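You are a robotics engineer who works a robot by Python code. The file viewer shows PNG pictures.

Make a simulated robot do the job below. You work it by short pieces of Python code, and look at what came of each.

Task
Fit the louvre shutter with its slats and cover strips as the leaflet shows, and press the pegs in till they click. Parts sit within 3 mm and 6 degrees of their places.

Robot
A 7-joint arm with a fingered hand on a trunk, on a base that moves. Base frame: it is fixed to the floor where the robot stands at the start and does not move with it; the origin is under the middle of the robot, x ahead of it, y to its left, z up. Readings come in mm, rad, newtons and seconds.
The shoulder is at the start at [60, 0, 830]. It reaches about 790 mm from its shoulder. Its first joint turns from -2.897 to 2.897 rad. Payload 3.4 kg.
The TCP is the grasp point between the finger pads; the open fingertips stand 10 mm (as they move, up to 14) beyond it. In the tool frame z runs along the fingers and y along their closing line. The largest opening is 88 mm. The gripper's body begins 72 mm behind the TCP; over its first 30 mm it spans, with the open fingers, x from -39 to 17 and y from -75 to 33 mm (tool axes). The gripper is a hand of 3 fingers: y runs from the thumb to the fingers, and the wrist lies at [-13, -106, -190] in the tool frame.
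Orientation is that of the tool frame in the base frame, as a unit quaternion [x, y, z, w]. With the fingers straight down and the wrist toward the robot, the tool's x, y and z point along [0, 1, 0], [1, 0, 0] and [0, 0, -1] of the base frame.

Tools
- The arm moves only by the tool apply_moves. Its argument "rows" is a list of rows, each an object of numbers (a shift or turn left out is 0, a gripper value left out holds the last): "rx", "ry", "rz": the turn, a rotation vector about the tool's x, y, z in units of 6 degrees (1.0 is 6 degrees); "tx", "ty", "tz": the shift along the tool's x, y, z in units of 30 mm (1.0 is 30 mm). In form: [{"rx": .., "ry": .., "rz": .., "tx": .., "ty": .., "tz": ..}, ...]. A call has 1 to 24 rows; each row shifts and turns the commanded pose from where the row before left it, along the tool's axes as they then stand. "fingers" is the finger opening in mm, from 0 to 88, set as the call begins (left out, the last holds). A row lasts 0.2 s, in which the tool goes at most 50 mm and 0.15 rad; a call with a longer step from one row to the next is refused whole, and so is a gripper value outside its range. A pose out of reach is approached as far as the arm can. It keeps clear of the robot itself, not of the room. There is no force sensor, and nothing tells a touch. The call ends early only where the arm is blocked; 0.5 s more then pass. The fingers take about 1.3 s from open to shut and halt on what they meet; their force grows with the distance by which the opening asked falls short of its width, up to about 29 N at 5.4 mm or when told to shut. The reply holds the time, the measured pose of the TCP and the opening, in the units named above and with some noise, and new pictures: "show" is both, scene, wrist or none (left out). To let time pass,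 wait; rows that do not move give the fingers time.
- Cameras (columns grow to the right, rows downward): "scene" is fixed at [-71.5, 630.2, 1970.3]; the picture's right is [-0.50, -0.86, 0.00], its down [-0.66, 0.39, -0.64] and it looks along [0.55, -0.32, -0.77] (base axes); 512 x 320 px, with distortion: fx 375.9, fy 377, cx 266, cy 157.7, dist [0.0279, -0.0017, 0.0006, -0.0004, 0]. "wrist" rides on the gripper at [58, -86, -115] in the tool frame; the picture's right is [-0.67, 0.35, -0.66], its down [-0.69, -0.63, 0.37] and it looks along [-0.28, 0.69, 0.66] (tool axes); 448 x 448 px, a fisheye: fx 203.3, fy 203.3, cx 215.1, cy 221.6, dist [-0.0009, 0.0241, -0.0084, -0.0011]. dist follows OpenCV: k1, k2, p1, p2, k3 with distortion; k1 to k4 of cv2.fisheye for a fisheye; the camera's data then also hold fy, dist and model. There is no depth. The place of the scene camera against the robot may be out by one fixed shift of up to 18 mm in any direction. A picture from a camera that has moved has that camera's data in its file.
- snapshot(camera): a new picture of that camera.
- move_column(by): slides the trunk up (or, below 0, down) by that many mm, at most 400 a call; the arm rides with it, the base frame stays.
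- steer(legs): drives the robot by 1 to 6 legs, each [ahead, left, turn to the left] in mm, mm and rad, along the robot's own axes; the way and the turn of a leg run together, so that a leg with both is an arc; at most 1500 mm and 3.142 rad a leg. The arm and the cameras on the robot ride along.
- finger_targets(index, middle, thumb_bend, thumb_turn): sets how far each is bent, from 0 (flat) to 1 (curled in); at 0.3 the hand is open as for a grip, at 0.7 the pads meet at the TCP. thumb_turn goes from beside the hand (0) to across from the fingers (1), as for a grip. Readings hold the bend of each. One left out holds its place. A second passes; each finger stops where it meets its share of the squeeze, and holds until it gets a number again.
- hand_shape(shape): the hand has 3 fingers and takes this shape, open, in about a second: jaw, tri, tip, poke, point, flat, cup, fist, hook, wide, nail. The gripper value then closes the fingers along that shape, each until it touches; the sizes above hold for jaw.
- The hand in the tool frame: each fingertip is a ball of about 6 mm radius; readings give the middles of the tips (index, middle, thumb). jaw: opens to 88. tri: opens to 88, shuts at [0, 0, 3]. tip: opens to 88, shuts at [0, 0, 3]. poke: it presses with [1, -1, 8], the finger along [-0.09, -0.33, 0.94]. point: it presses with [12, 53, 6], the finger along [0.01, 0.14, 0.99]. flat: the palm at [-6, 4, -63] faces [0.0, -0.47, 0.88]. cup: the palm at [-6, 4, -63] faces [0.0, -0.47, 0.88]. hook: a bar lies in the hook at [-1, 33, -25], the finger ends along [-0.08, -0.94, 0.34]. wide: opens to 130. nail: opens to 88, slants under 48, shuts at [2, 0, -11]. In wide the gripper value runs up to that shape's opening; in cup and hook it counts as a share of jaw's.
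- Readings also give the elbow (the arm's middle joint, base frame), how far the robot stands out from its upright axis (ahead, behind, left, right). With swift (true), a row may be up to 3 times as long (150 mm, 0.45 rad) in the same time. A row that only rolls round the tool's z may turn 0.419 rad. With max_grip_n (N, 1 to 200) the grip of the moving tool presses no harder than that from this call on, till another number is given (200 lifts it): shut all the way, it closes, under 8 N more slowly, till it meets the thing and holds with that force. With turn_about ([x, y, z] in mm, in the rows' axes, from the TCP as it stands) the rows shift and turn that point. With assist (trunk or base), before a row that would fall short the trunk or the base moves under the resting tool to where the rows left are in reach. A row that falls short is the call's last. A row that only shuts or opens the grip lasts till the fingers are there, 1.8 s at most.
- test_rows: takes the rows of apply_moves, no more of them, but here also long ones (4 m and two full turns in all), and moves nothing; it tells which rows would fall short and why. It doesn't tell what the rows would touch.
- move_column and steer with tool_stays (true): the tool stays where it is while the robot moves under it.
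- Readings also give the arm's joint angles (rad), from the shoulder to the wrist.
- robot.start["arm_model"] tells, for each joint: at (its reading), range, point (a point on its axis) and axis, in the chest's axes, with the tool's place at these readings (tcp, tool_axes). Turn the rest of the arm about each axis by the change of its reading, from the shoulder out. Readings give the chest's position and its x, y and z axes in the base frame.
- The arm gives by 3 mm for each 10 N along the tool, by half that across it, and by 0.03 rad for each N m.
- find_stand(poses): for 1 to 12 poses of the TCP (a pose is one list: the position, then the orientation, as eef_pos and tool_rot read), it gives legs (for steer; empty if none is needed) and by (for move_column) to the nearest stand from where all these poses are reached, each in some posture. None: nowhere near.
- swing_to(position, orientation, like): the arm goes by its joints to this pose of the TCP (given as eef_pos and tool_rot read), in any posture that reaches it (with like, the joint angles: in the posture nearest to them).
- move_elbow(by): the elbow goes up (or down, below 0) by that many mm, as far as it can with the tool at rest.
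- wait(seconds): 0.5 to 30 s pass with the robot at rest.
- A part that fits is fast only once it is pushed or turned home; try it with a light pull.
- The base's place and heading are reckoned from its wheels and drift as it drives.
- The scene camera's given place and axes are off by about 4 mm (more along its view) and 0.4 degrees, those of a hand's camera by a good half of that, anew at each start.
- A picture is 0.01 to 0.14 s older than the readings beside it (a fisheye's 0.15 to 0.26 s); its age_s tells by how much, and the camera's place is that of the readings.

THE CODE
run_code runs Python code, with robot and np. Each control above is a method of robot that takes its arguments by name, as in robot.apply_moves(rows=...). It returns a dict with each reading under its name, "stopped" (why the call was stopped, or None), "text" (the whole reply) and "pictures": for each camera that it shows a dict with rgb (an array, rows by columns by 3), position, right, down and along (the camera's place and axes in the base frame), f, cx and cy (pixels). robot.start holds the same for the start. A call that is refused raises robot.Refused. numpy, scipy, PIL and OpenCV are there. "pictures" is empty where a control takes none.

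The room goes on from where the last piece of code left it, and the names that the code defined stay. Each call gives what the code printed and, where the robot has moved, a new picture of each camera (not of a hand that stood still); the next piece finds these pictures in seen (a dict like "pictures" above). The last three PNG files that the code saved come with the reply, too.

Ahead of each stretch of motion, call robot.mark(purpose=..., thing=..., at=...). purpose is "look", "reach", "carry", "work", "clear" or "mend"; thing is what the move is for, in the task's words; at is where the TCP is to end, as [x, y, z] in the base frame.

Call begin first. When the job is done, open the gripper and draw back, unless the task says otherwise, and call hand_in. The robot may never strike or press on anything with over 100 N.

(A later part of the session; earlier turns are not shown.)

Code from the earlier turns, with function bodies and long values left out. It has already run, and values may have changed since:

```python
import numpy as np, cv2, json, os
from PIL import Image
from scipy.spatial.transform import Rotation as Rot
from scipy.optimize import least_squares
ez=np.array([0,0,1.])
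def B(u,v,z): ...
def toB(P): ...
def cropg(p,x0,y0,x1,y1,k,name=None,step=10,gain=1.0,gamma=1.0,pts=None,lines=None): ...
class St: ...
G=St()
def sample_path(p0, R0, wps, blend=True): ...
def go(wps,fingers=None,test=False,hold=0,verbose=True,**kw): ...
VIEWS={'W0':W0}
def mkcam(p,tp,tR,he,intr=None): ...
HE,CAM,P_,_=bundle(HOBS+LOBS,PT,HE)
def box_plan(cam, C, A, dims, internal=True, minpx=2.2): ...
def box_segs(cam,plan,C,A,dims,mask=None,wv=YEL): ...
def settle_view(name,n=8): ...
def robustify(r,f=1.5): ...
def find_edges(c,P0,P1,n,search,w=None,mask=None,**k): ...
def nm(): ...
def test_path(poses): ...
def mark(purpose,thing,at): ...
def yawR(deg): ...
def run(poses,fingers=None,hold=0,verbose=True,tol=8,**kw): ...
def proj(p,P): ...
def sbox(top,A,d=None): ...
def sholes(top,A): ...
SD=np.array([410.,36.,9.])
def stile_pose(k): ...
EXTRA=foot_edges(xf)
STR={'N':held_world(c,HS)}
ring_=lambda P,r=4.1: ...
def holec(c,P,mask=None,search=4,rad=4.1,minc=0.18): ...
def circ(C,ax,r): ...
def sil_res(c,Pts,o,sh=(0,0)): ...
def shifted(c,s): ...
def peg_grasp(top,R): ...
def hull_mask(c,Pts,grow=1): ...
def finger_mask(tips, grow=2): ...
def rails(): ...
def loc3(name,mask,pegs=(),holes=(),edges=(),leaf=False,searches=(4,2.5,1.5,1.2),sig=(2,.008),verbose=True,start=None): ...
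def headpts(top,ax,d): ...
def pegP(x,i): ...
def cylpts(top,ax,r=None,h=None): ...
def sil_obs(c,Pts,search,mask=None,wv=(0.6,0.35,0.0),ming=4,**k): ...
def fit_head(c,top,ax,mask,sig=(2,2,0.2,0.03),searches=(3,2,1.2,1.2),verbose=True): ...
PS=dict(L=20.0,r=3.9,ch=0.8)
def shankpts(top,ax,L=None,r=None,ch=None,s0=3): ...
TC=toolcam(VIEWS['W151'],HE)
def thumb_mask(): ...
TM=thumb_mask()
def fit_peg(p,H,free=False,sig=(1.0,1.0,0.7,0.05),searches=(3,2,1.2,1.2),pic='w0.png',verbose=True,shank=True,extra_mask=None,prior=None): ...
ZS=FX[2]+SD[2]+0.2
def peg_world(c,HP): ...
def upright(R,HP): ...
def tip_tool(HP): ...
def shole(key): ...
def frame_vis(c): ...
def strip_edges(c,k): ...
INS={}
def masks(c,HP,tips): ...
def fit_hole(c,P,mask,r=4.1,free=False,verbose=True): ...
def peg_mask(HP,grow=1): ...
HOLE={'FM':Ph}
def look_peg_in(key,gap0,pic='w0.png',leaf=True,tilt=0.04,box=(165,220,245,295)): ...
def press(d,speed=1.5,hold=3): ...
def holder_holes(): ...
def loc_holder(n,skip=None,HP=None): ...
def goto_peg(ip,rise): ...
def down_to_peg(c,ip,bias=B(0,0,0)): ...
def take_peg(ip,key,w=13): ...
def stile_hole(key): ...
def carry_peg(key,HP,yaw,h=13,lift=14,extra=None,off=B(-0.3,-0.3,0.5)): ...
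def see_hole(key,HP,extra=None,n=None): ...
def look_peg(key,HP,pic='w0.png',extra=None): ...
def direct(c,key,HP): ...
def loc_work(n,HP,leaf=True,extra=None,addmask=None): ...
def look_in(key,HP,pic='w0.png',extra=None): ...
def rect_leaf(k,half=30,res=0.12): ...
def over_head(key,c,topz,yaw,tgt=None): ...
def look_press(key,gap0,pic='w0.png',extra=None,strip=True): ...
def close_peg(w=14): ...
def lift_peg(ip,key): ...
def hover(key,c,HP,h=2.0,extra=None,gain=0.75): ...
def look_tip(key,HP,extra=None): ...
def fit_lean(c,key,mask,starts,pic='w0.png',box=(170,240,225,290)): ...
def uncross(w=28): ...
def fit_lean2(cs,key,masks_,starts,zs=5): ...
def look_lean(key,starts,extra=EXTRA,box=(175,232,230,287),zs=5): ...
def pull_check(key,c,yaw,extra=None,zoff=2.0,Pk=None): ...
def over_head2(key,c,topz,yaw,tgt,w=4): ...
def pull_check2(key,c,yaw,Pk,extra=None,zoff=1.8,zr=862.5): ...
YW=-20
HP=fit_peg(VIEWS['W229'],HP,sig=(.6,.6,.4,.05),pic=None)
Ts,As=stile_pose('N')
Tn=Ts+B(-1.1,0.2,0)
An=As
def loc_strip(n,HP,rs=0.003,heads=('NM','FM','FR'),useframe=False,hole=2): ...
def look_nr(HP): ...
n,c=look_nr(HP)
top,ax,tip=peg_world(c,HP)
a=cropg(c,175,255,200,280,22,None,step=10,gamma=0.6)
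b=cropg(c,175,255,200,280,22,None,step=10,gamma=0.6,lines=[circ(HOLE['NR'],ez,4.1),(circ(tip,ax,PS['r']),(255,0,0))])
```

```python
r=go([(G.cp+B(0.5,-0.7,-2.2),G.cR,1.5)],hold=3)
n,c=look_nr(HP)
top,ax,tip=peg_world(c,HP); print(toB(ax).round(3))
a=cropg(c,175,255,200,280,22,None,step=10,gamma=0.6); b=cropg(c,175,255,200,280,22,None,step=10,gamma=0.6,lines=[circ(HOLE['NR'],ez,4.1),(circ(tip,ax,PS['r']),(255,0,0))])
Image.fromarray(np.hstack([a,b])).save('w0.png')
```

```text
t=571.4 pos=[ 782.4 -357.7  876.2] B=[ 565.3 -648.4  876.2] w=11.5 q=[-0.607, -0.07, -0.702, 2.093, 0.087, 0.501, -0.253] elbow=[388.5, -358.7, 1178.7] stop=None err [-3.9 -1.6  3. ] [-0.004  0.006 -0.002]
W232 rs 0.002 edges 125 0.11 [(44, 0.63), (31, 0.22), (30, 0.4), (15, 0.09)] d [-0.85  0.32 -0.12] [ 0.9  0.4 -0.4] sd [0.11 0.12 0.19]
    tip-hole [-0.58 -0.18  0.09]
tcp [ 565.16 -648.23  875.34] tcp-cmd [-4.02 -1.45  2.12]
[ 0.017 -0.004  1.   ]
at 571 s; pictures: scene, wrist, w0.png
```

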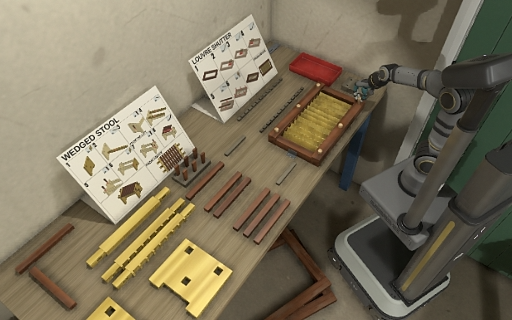

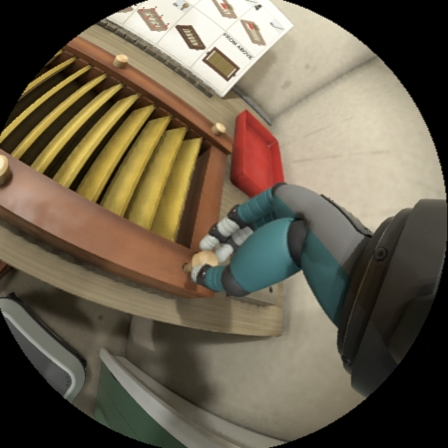

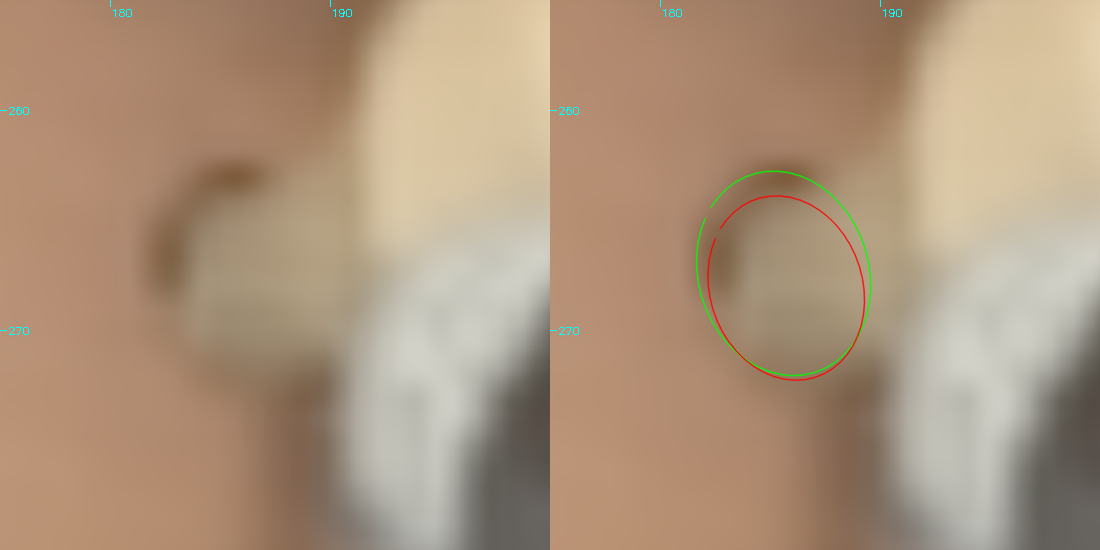

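```python
mark('work','peg',stile_hole('NR')*[1,1,0]+ez*866)
r=go([(G.cp+B(0.25,0.1,-1.5),G.cR,1.0),(G.cp+B(0.0,0.1,-5.5),G.cR,1.5)],hold=3); print(r['fingertips'])
n=nm(); settle_view(n,12); c=CAM[n]; c['tp2']=VIEWS[n]['tp']+B(-1.3,0,0); c=CAM[n]=loc_strip(n,None,0.002); print('tcp',toB(c['tp2']).round(2),'tcp-cmd',toB(c['tp2']-G.cp).round(2))
top,ax,tip=peg_world(c,HP); print('if unslipped: tip-hole',toB(tip-HOLE['NR']).round(2))
H2=fit_peg(VIEWS[n],HP,sig=(0.3,0.3,4,0.02),pic=None,shank=False,searches=(4,3,2,1.2,1.2)); print('slip %.2f'%(H2[0][2]-HP[0][2]),'head top z %.2f'%peg_world(c,H2)[0][2])
a=cropg(c,175,230,235,285,9,None,step=10,gamma=0.7); b=cropg(c,175,230,235,285,9,None,step=10,gamma=0.7,lines=[circ(HOLE['NR'],ez,4.1)]+[(cylpts(top,ax)[a_:a_+48],(0,0,255)) for a_ in(48,96)]+[(cylpts(*peg_world(c,H2)[:2])[a_:a_+48],(255,0,0)) for a_ in(48,96)])
Image.fromarray(np.hstack([a,b])).save('w0.png')
```

```text
t=573.1 pos=[ 783.3 -357.8  869.9] B=[ 566.1 -648.9  869.9] w=11.4 q=[-0.607, -0.056, -0.709, 2.101, 0.115, 0.483, -0.279] elbow=[390.4, -353.8, 1181.5] stop=None err [-3.1 -2.2  2.2] [-0.004  0.006 -0.002]
[[6.1, 10.4, 3.3], [-8.6, 11.6, 2.8], [-0.2, -14.0, 3.1]]
W233 rs 0.002 edges 119 0.11 [(45, 0.47), (31, 0.25), (29, 0.25)] d [-1.1  -0.25  0.27] [ 0.1 -0.7 -1.6] sd [0.11 0.17 0.25]
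tcp [ 565.47 -648.42  869.6 ] tcp-cmd [-3.71 -1.74  1.89]
if unslipped: tip-hole [-0.24 -0.35 -5.65]
peg top [-1.66 -1.54 -5.  ] ax [-0.029 -0.023 -0.999] tip [-0.69 -0.76 28.68] L,r 21.2 3.7 n 37 0 med 0.12 
slip -2.18 head top z 874.69
at 573 s; pictures: scene, wrist, w0.png
```

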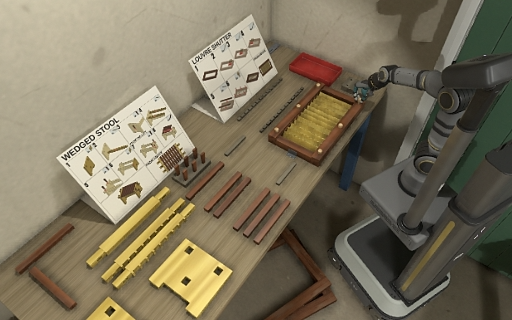

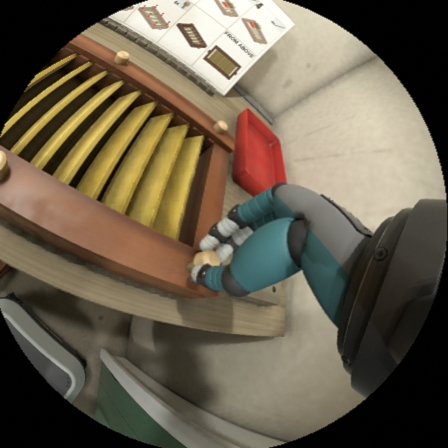

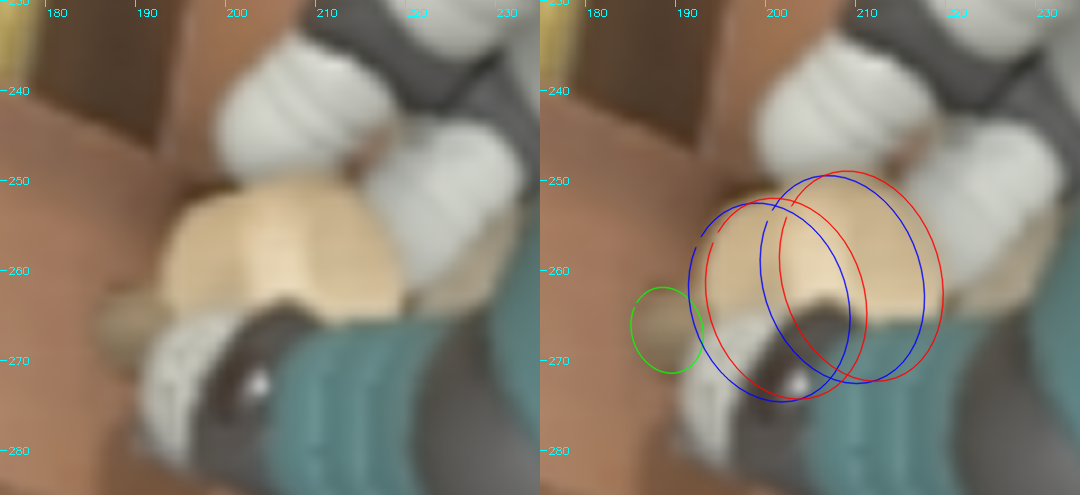

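```python
top,ax,tip=peg_world(c,H2); print(toB(top-HOLE['NR']).round(2))
over_head2('NR',c,874.5,YW,0.5*(top+HOLE['NR']))
def look_last(z0s,pic='w0.png',box=(170,235,225,290)):
    n=nm(); settle_view(n,12); c=CAM[n]; c['tp2']=VIEWS[n]['tp']+B(-1.3,0,0); c=CAM[n]=loc_strip(n,None,0.002); print('tcp',toB(c['tp2']).round(2),'tcp-cmd',toB(c['tp2']-G.cp).round(2))
    fm=finger_mask(G.last['fingertips'],grow=1); P0=HOLE['NR']*[1,1,0]; best=None
    for z0 in z0s:
        x=np.array([0,0,z0]); x0=x.copy(); sg=np.array([0.4,0.4,5])
        for se in(2.5,2,1.2,1.2):
            o=sil_obs(c,cylpts(P0+B(*x),ez),se,fm,wv=(0.5,1,-0.6),ming=3,step=1.2)
            if len(o)<5: break
            x=least_squares(lambda x:np.r_[robustify(sil_res(c,cylpts(P0+B(*x),ez),o)/0.35,1.5),(x-x0)/sg],x,x_scale=sg).x
        else:
            sc=(abs(sil_res(c,cylpts(P0+B(*x),ez),o))<0.4).sum()
            if best is None or sc>best[0]: best=(sc,x)
    x=best[1]; top=P0+B(*x); print('top',x.round(2),'good',best[0],'in tool',(c['tR2'].T@(top-c['tp2'])).round(2),'force ~%.0f N'%((c['tp2'][2]-G.cp[2]-1.9)/0.3))
    k=540/(box[2]-box[0]); a=cropg(c,*box,k,None,step=10,gamma=0.75); b=cropg(c,*box,k,None,step=10,gamma=0.75,lines=[circ(HOLE['NR'],ez,4.1)]+[(cylpts(top,ez)[a_:a_+48],(255,0,0)) for a_ in(0,48,96)])
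    Image.fromarray(np.hstack([a,b])).save(pic); return c,top
c,top=look_last([874.5,872])
```

```text
[ 0.23 -0.78 30.24]
t=576.9 pos=[ 782.9 -355.1  884.4] B=[ 566.8 -646.2  884.4] w=3.3 q=[-0.602, -0.117, -0.702, 2.114, 0.098, 0.48, -0.269] elbow=[377.4, -365.1, 1178.4] stop=None err [-0.6 -0.6  1.3] [-0.003  0.001 -0.006]
[[5.3, 6.1, 2.8], [-8.2, 5.4, 1.9], [0.2, -5.2, 0.8]]
W234 rs 0.002 edges 125 0.11 [(41, 0.42), (29, 0.33), (29, 0.37)] d [-2.45 -0.62  0.69] [-0.7 -0.8 -1.5] sd [0.12 0.17 0.24]
tcp [ 564.47 -647.2   884.47] tcp-cmd [-2.95 -1.56  1.36]
top [ -0.37  -0.33 875.01] good 28 in tool [-2.15 -0.77  9.45] force ~-2 N
at 577 s; pictures: scene, wrist, w0.png
```

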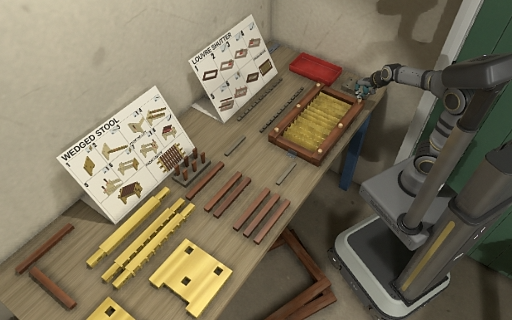

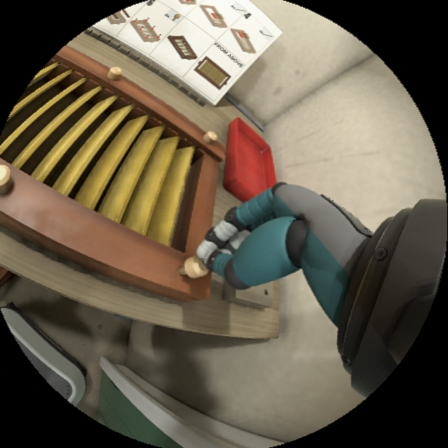

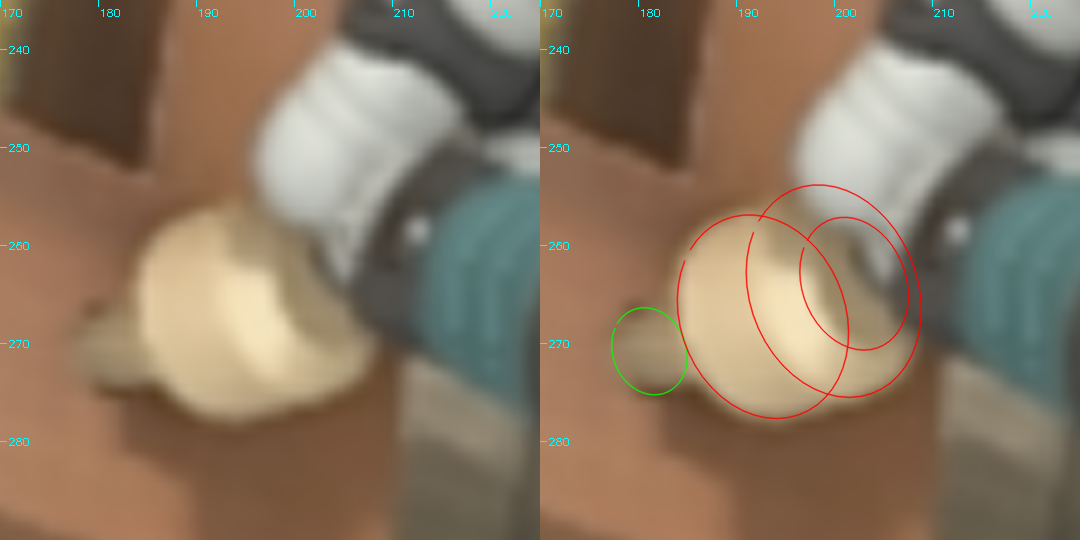

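```python
d=G.cR[:,0]*(-0.5)+G.cR[:,1]*(-0.7)
r=run(sample_path(G.cp,G.cR,[(G.cp+d-ez*1.5,G.cR,1.0),(G.cp+d-ez*12,G.cR,2)]),hold=3,tol=25); print(r['fingertips'])
c,top=look_last([872,869,866])
```

```text
t=579.1 pos=[ 782.5 -357.   873.7] B=[ 565.7 -647.8  873.7] w=4.3 q=[-0.609, -0.101, -0.717, 2.136, 0.138, 0.443, -0.309] elbow=[382.3, -363.0, 1176.7] stop=None err [-0.9 -1.9  2.6] [-0.004 -0.006 -0.006]
[[5.2, 6.8, 4.4], [-8.2, 7.0, 3.3], [-0.3, -9.1, 1.9]]
W235 rs 0.002 edges 120 0.10 [(40, 0.45), (30, 0.25), (30, 0.36)] d [-2.47 -0.46  0.26] [-1.4 -0.1 -3. ] sd [0.11 0.18 0.26]
tcp [ 563.83 -648.24  874.5 ] tcp-cmd [-2.77 -2.37  3.39]
top [ -0.46  -0.28 867.5 ] good 28 in tool [-0.93 -0.64  7.  ] force ~5 N
at 579 s; pictures: scene, wrist, w0.png
```

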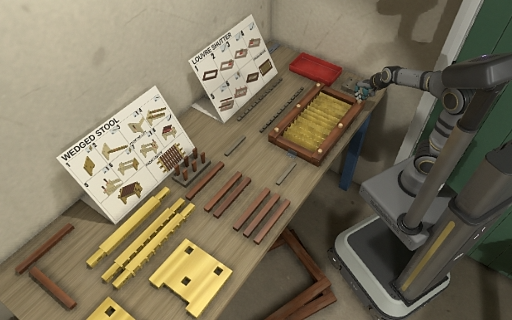

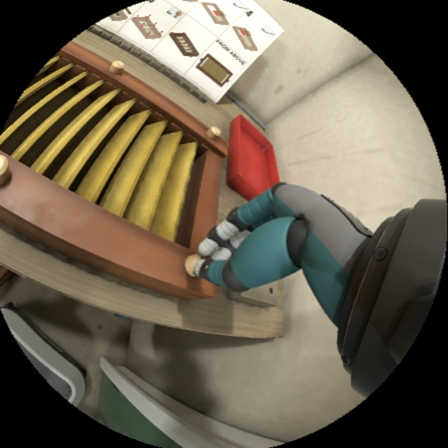

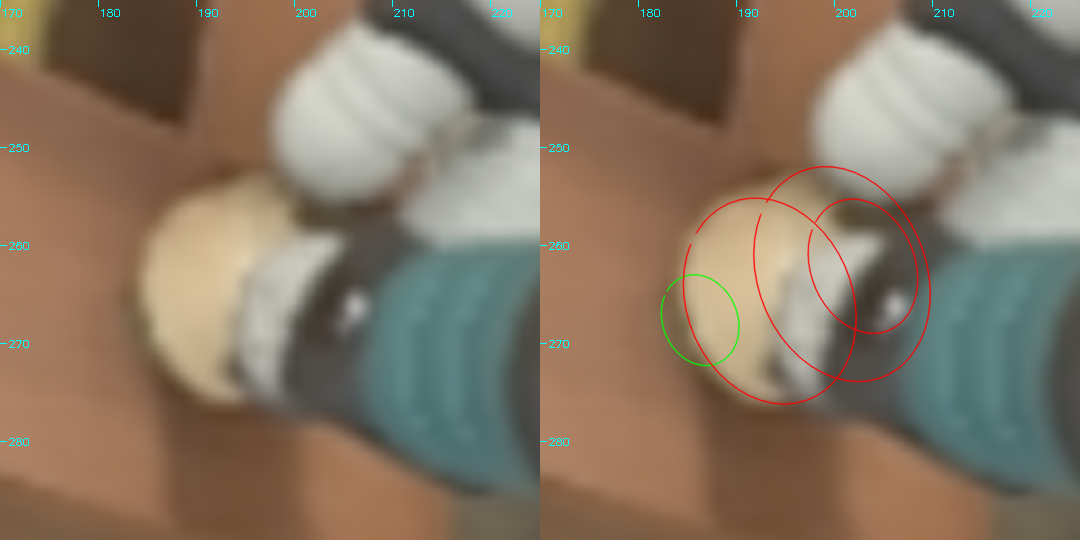

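```python
r=press(ez*(855-G.cp[2])+B(0.3,0.3,0),2); print(r['width'])
c,top=look_last([862,858.5])
```

```text
t=582.1 pos=[ 783.  -358.4  865.1] B=[ 565.6 -649.3  865.1] w=4.0 q=[-0.618, -0.077, -0.733, 2.154, 0.188, 0.403, -0.356] elbow=[386.8, -361.0, 1179.6] stop=None err [-1.3 -3.7 10.1] [-0.008 -0.007 -0.007]
[[5.2, 6.8, 4.4], [-9.8, 4.6, 1.6], [0.3, -9.3, 2.0]]
4.0
W236 rs 0.002 edges 120 0.12 [(43, 0.67), (30, 0.15), (27, 0.45)] d [-1.41  0.29 -0.51] [-0.  -1.8 -0.5] sd [0.11 0.18 0.24]
tcp [ 565.03 -648.56  865.07] tcp-cmd [-1.87 -2.98 10.07]
top [ -0.36  -0.2  859.29] good 26 in tool [-0.93 -1.83  5.75] force ~27 N
at 582 s; pictures: scene, wrist, w0.png
```

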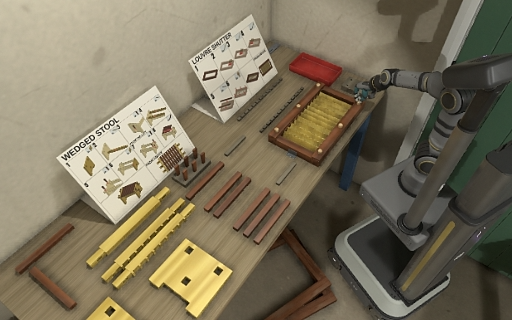

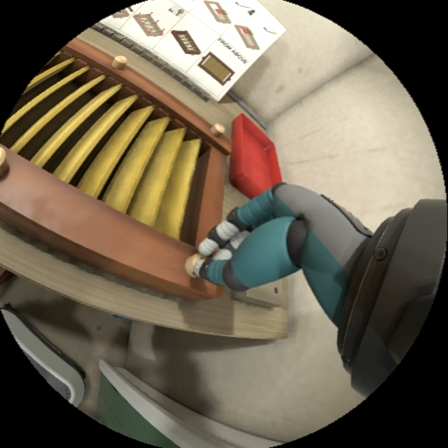

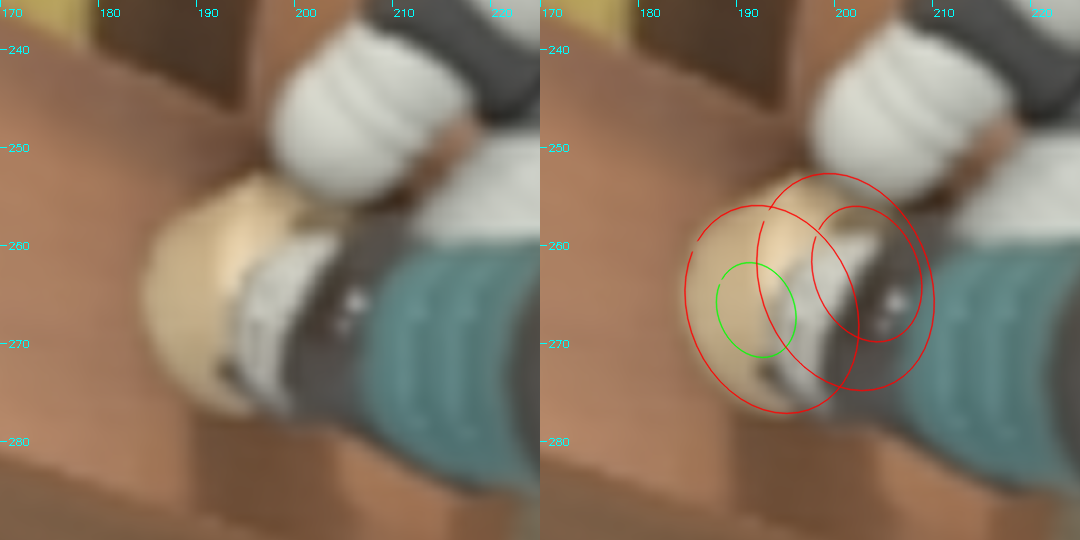

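```python
r=press(-ez*4,2); print(r['width'])
c,top=look_last([860,857.5])
```

```text
t=583.7 pos=[ 782.8 -358.3  865.1] B=[ 565.4 -649.1  865.1] w=4.2 q=[-0.618, -0.075, -0.733, 2.155, 0.195, 0.398, -0.361] elbow=[387.3, -360.0, 1179.0] stop=None err [-1.5 -3.6 14.1] [-0.01  -0.013 -0.006]
[[5.2, 6.8, 4.4], [-9.8, 4.6, 1.6], [0.0, -9.8, 1.8]]
4.2
W237 rs 0.002 edges 118 0.11 [(44, 0.59), (30, 0.22), (28, 0.34)] d [-1.98  0.61  0.27] [-0.8 -0.4 -1.3] sd [0.11 0.18 0.24]
tcp [ 564.95 -648.42  865.34] tcp-cmd [-1.95 -2.85 14.34]
top [ -0.25  -0.2  859.43] good 25 in tool [-0.98 -1.64  5.88] force ~41 N
at 584 s; pictures: scene, wrist, w0.png
```

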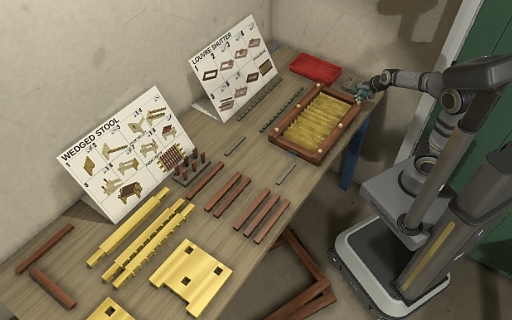

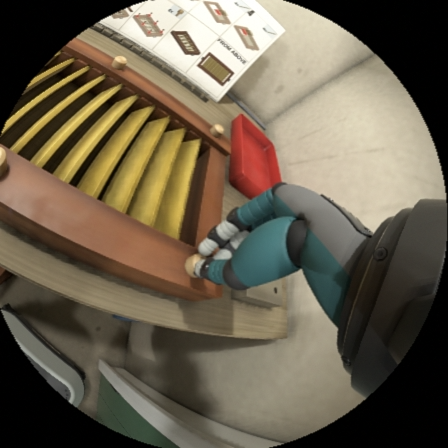

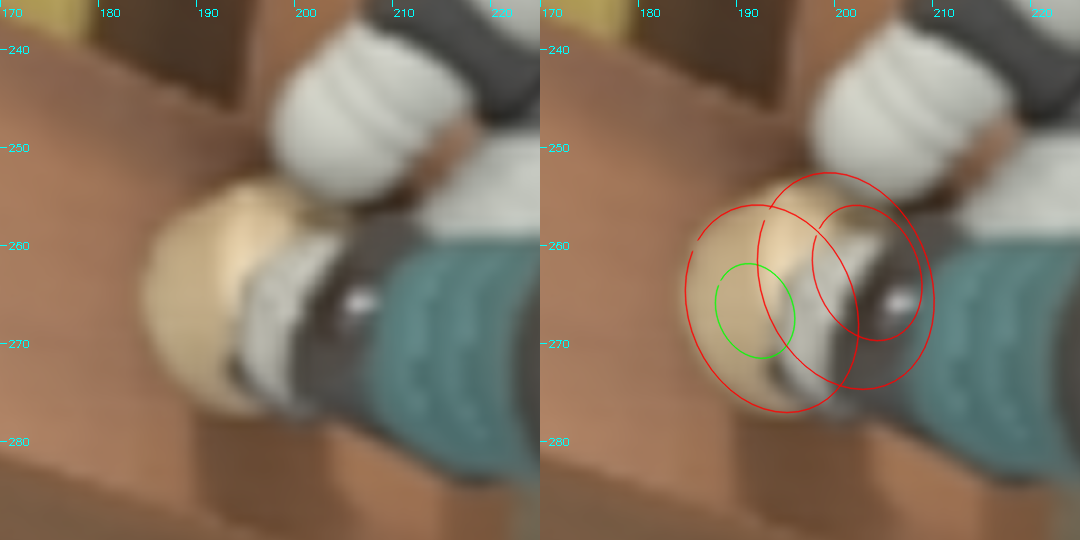

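```python
t0=0.5*(top+HOLE['NR'])*[1,1,0]+ez*859.0; off=B(-2.8,-1.9,1.9)
Pq=t0-yawR(YW)@np.array([-1.3,0.6,-3.6])-off; print(toB(Pq).round(2),toB(G.cp).round(2))
run(sample_path(G.cp,G.cR,[(G.cp*[1,1,0]+ez*860,G.cR,5),(Pq*[1,1,0]+ez*864,G.cR,5)]),tol=25,verbose=False)
r=uncross(24); t=np.array(r['fingertips'])
if t[2,1]<-15 and min(t[0,1],t[1,1])>15:
    go([(Pq,G.cR,5)],hold=1)
    r=run([(G.cp,G.cR)],fingers=12.5,hold=0); print(r['fingertips'])
    r=run(sample_path(G.cp,G.cR,[(G.cp+ez*6,G.cR,2.5),(G.cp+ez*20,G.cR,7)]),hold=3); print(r['fingertips'])
    c,top=look_last([860,857.5],box=(165,235,220,290)); INS['NR']=top
```

```text
[ 565.99 -645.4   853.5 ] [ 566.9  -645.57  851.  ]
23.2 [[5.2, 17.8, 3.3], [-8.4, 17.4, 2.9], [0.4, -17.7, 4.2]]
t=587.1 pos=[ 781.8 -358.4  855. ] B=[ 564.5 -648.8  855. ] w=23.2 q=[-0.618, -0.066, -0.74, 2.171, 0.225, 0.389, -0.391] elbow=[389.2, -360.9, 1179.0] stop=None err [-1.5 -3.4  1.5] [-0.003  0.001 -0.003]
t=588.3 pos=[ 781.7 -358.4  854.9] B=[ 564.4 -648.8  854.9] w=13.0 q=[-0.618, -0.066, -0.74, 2.173, 0.225, 0.387, -0.389] elbow=[389.2, -360.9, 1179.0] stop=None err [-1.6 -3.4  1.4] [-0.003  0.001 -0.006]
[[4.5, 12.2, 3.0], [-8.9, 12.1, 3.3], [0.0, -10.9, 2.8]]
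t=590.0 pos=[ 781.  -357.3  875.4] B=[ 564.2 -647.5  875.4] w=12.3 q=[-0.595, -0.108, -0.702, 2.138, 0.126, 0.45, -0.298] elbow=[378.7, -366.8, 1179.2] stop=None err [-1.8 -2.1  1.9] [-0.003  0.001 -0.006]
[[4.5, 12.2, 3.0], [-8.9, 12.1, 3.3], [0.5, -13.4, 2.9]]
W238 rs 0.002 edges 125 0.11 [(41, 0.43), (29, 0.3), (30, 0.33)] d [-2.38 -0.25  0.38] [-2.  -0.1 -2.4] sd [0.11 0.18 0.26]
tcp [ 562.44 -647.05  875.62] tcp-cmd [-3.55 -1.65  2.12]
top [ -0.12   0.   858.39] good 41 in tool [-1.18  1.28 17.24] force ~1 N
at 590 s; pictures: scene, wrist, w0.png
```

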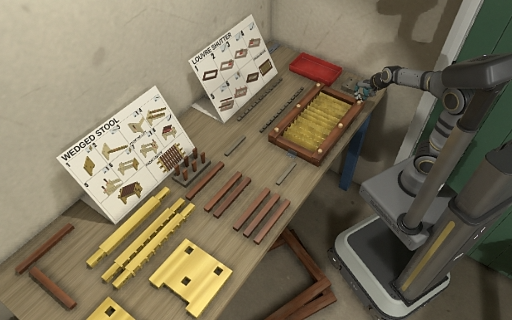

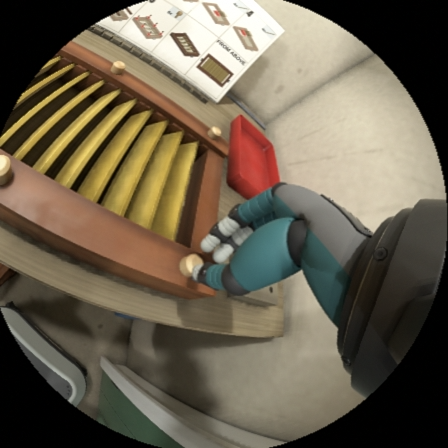

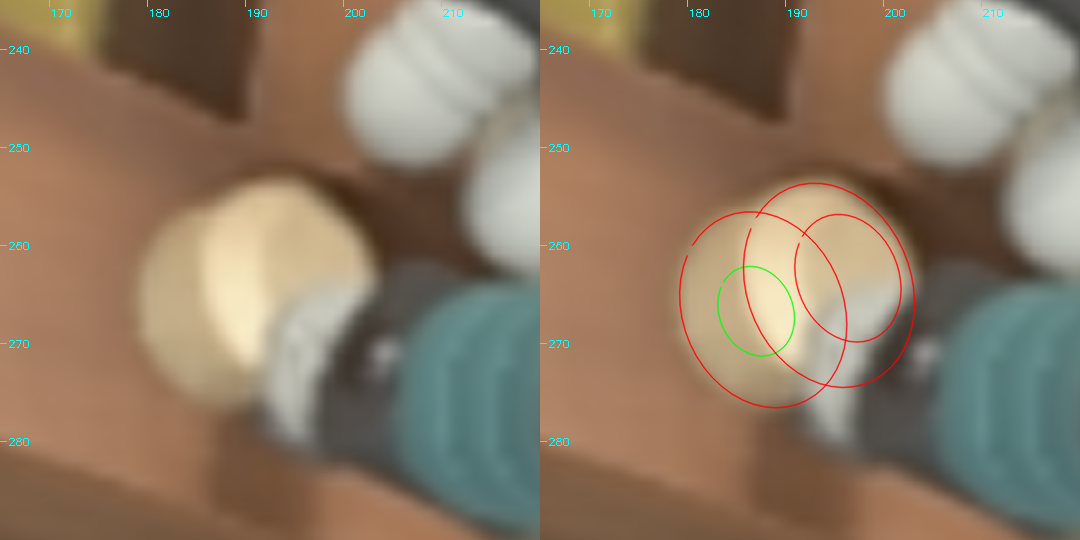

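```python
Pe=B(520,-560,1010); Re=yawR(-15)
wps=[(G.cp+ez*25,G.cR,14),(Pe,Re,28)]
poses=sample_path(G.cp,G.cR,wps); r=test_path(poses)
if 'every row' in r['text']:
    mark('clear','louvre shutter',Pe)
    r=run(poses,fingers=88,hold=3); print(r['fingertips'])
    n=nm(); c=settle_view(n,12); cropg(c,0,0,448,448,2.4,'w0.png',step=1000,gamma=0.8)
```

```text
8 every row is in reach
fingertips at the last pose, as now bent (base frame): [[708.0, -300.0, 1009.0], [710.0, -314.0, 1009.0], [684.0, -309.0, 1009.0]]
t=592.3 pos=[ 702.  -297.6 1013.1] B=[ 516.8 -560.5 1013.1] w=82.2 q=[-0.553, -0.499, -0.344, 2.023, -0.222, 0.953, 0.098] elbow=[294.6, -404.6, 1160.1] stop=None err [-3.2 -0.5  3.1] [ 0.001  0.003 -0.   ]
[[5.2, 48.0, 2.7], [-8.7, 50.3, 3.3], [0.1, -49.7, 1.0]]
at 592 s; pictures: scene, wrist, w0.png
```

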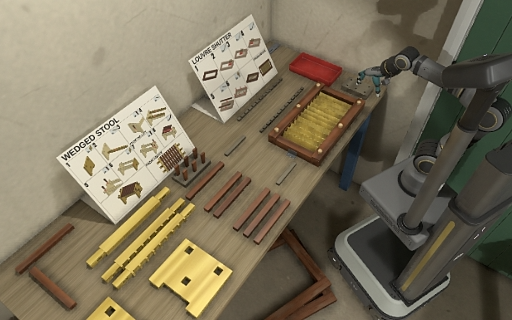

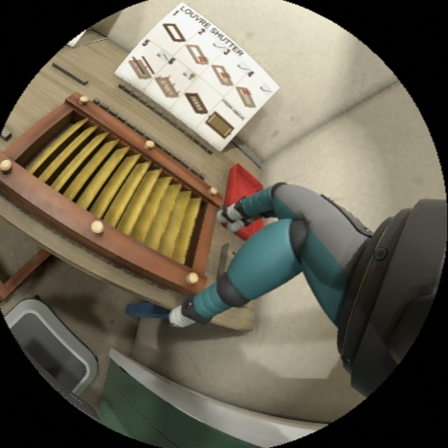

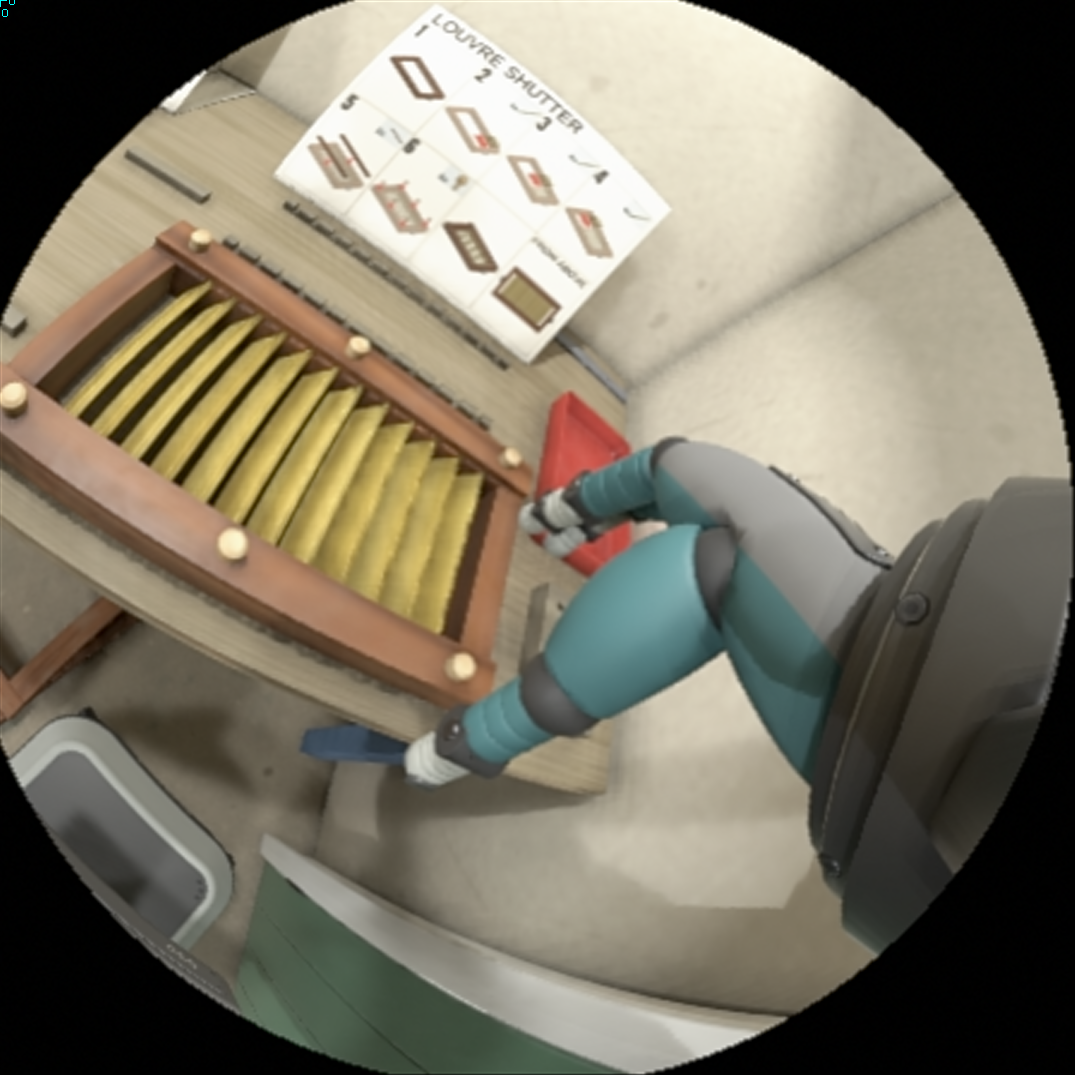

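```python
fm=finger_mask(G.last['fingertips'],grow=2)
c,m=loc_work(n,None,extra=EXTRA)
ls=[]
for k in ['NL','NM','NR','FL','FM','FR']:
    P=(sholes(Tn,An)['LMR'.index(k[1])] if k[0]=='N' else INS[k])*[1,1,0]+ez*858.6
    t_,a_=fit_head(c,P,ez,None if False else np.zeros_like(fm),sig=(0.3,0.3,3,0.003)); print(k,toB(t_).round(1))
    ls+=[cylpts(P,ez)[a:a+48] for a in(0,48)]+[(circ(P*[1,1,0]+ez*ZS,ez,8.9),(255,0,0))]
cropg(c,0,85,235,300,5,'w0.png',step=1000,gamma=0.8,lines=ls)
s0=robot.start['pictures']['scene']['rgb']; s1=robot.snapshot(camera='scene')['pictures']['scene']['rgb']
Image.fromarray(np.vstack([cv2.resize(np.asarray(s),None,fx=2.2,fy=2.2,interpolation=cv2.INTER_CUBIC) for s in(s0,s1)])).save('w1.png')
```

```text
W239 edges 110 good 105 d [-2.06 -0.77  0.69] [-2.8 -1.4 -1.4] tcp [ 515.26 -561.   1013.45] tcp-cmd [-4.74 -1.    3.45]
head moved [ 0.13  -0.059 -0.555  0.    -0.   ] n 18 med 0.1
NL [ 564.  -308.7  858. ]
head moved [ 0.102  0.053  0.182 -0.    -0.   ] n 23 med 0.3
NM [ 563.8 -478.6  858.8]
head moved [ 0.105 -0.051  0.719 -0.    -0.   ] n 29 med 0.12
NR [ 563.5 -648.7  859.3]
head moved [-0.076  0.178 -0.192  0.    -0.   ] n 20 med 0.2
FL [ 768.8 -308.2  858.4]
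head moved [-0.001  0.189 -0.048 -0.    -0.   ] n 20 med 0.2
FM [ 768.8 -478.9  858.6]
head moved [-0.098 -0.257  0.347  0.     0.   ] n 17 med 0.28
FR [ 768.5 -649.1  858.9]
at 592 s; pictures: w0.png, w1.png
```

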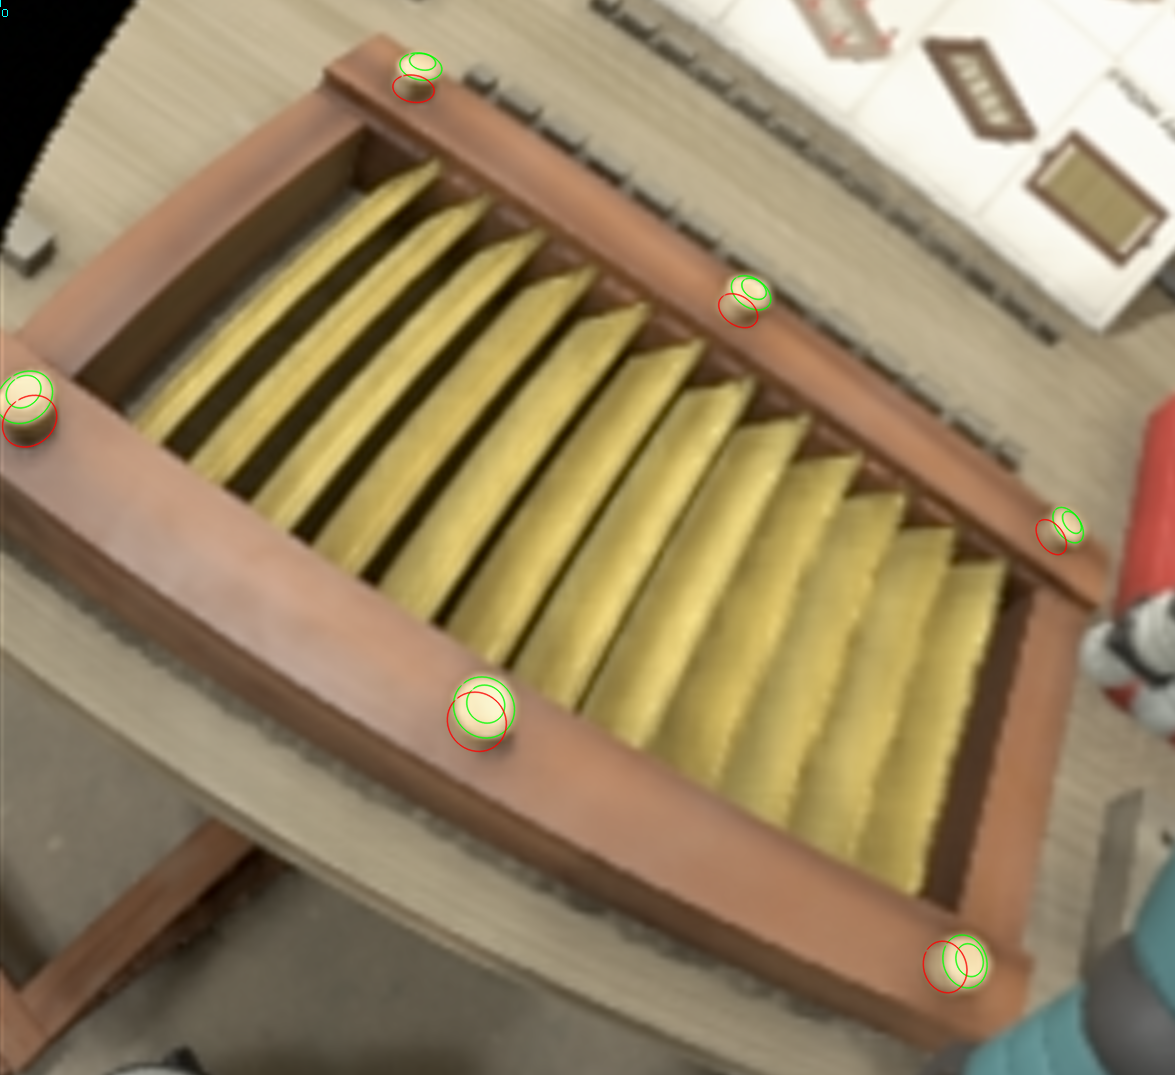

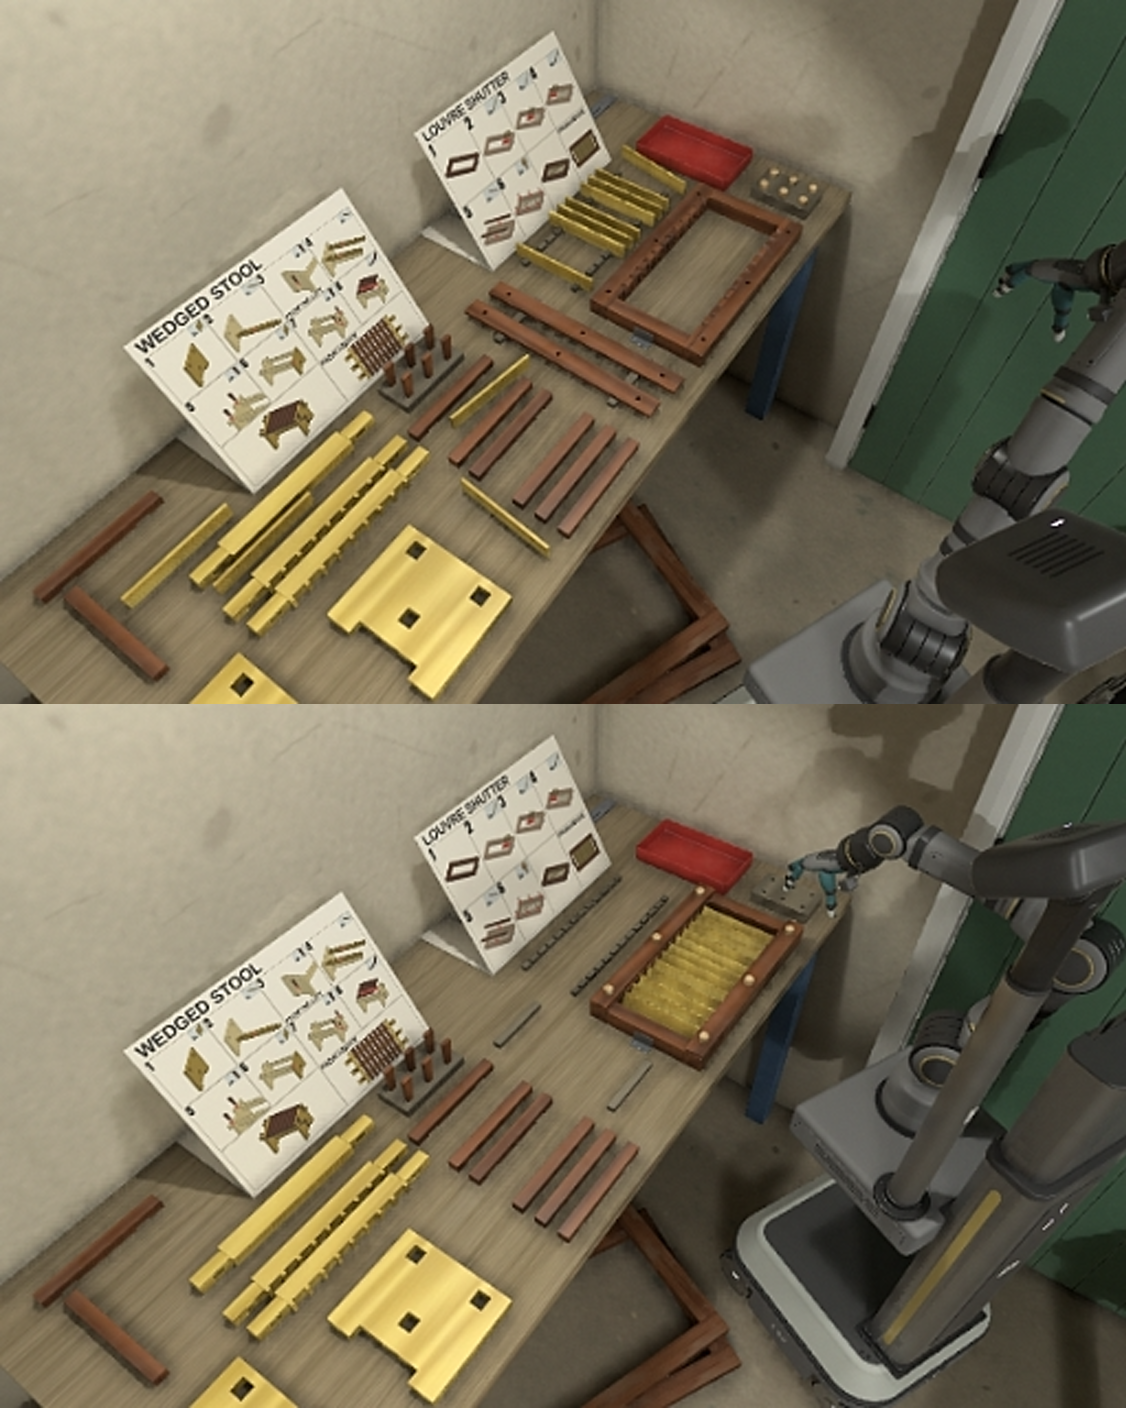

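Request:
hand_in()

```text
Handed in.
```

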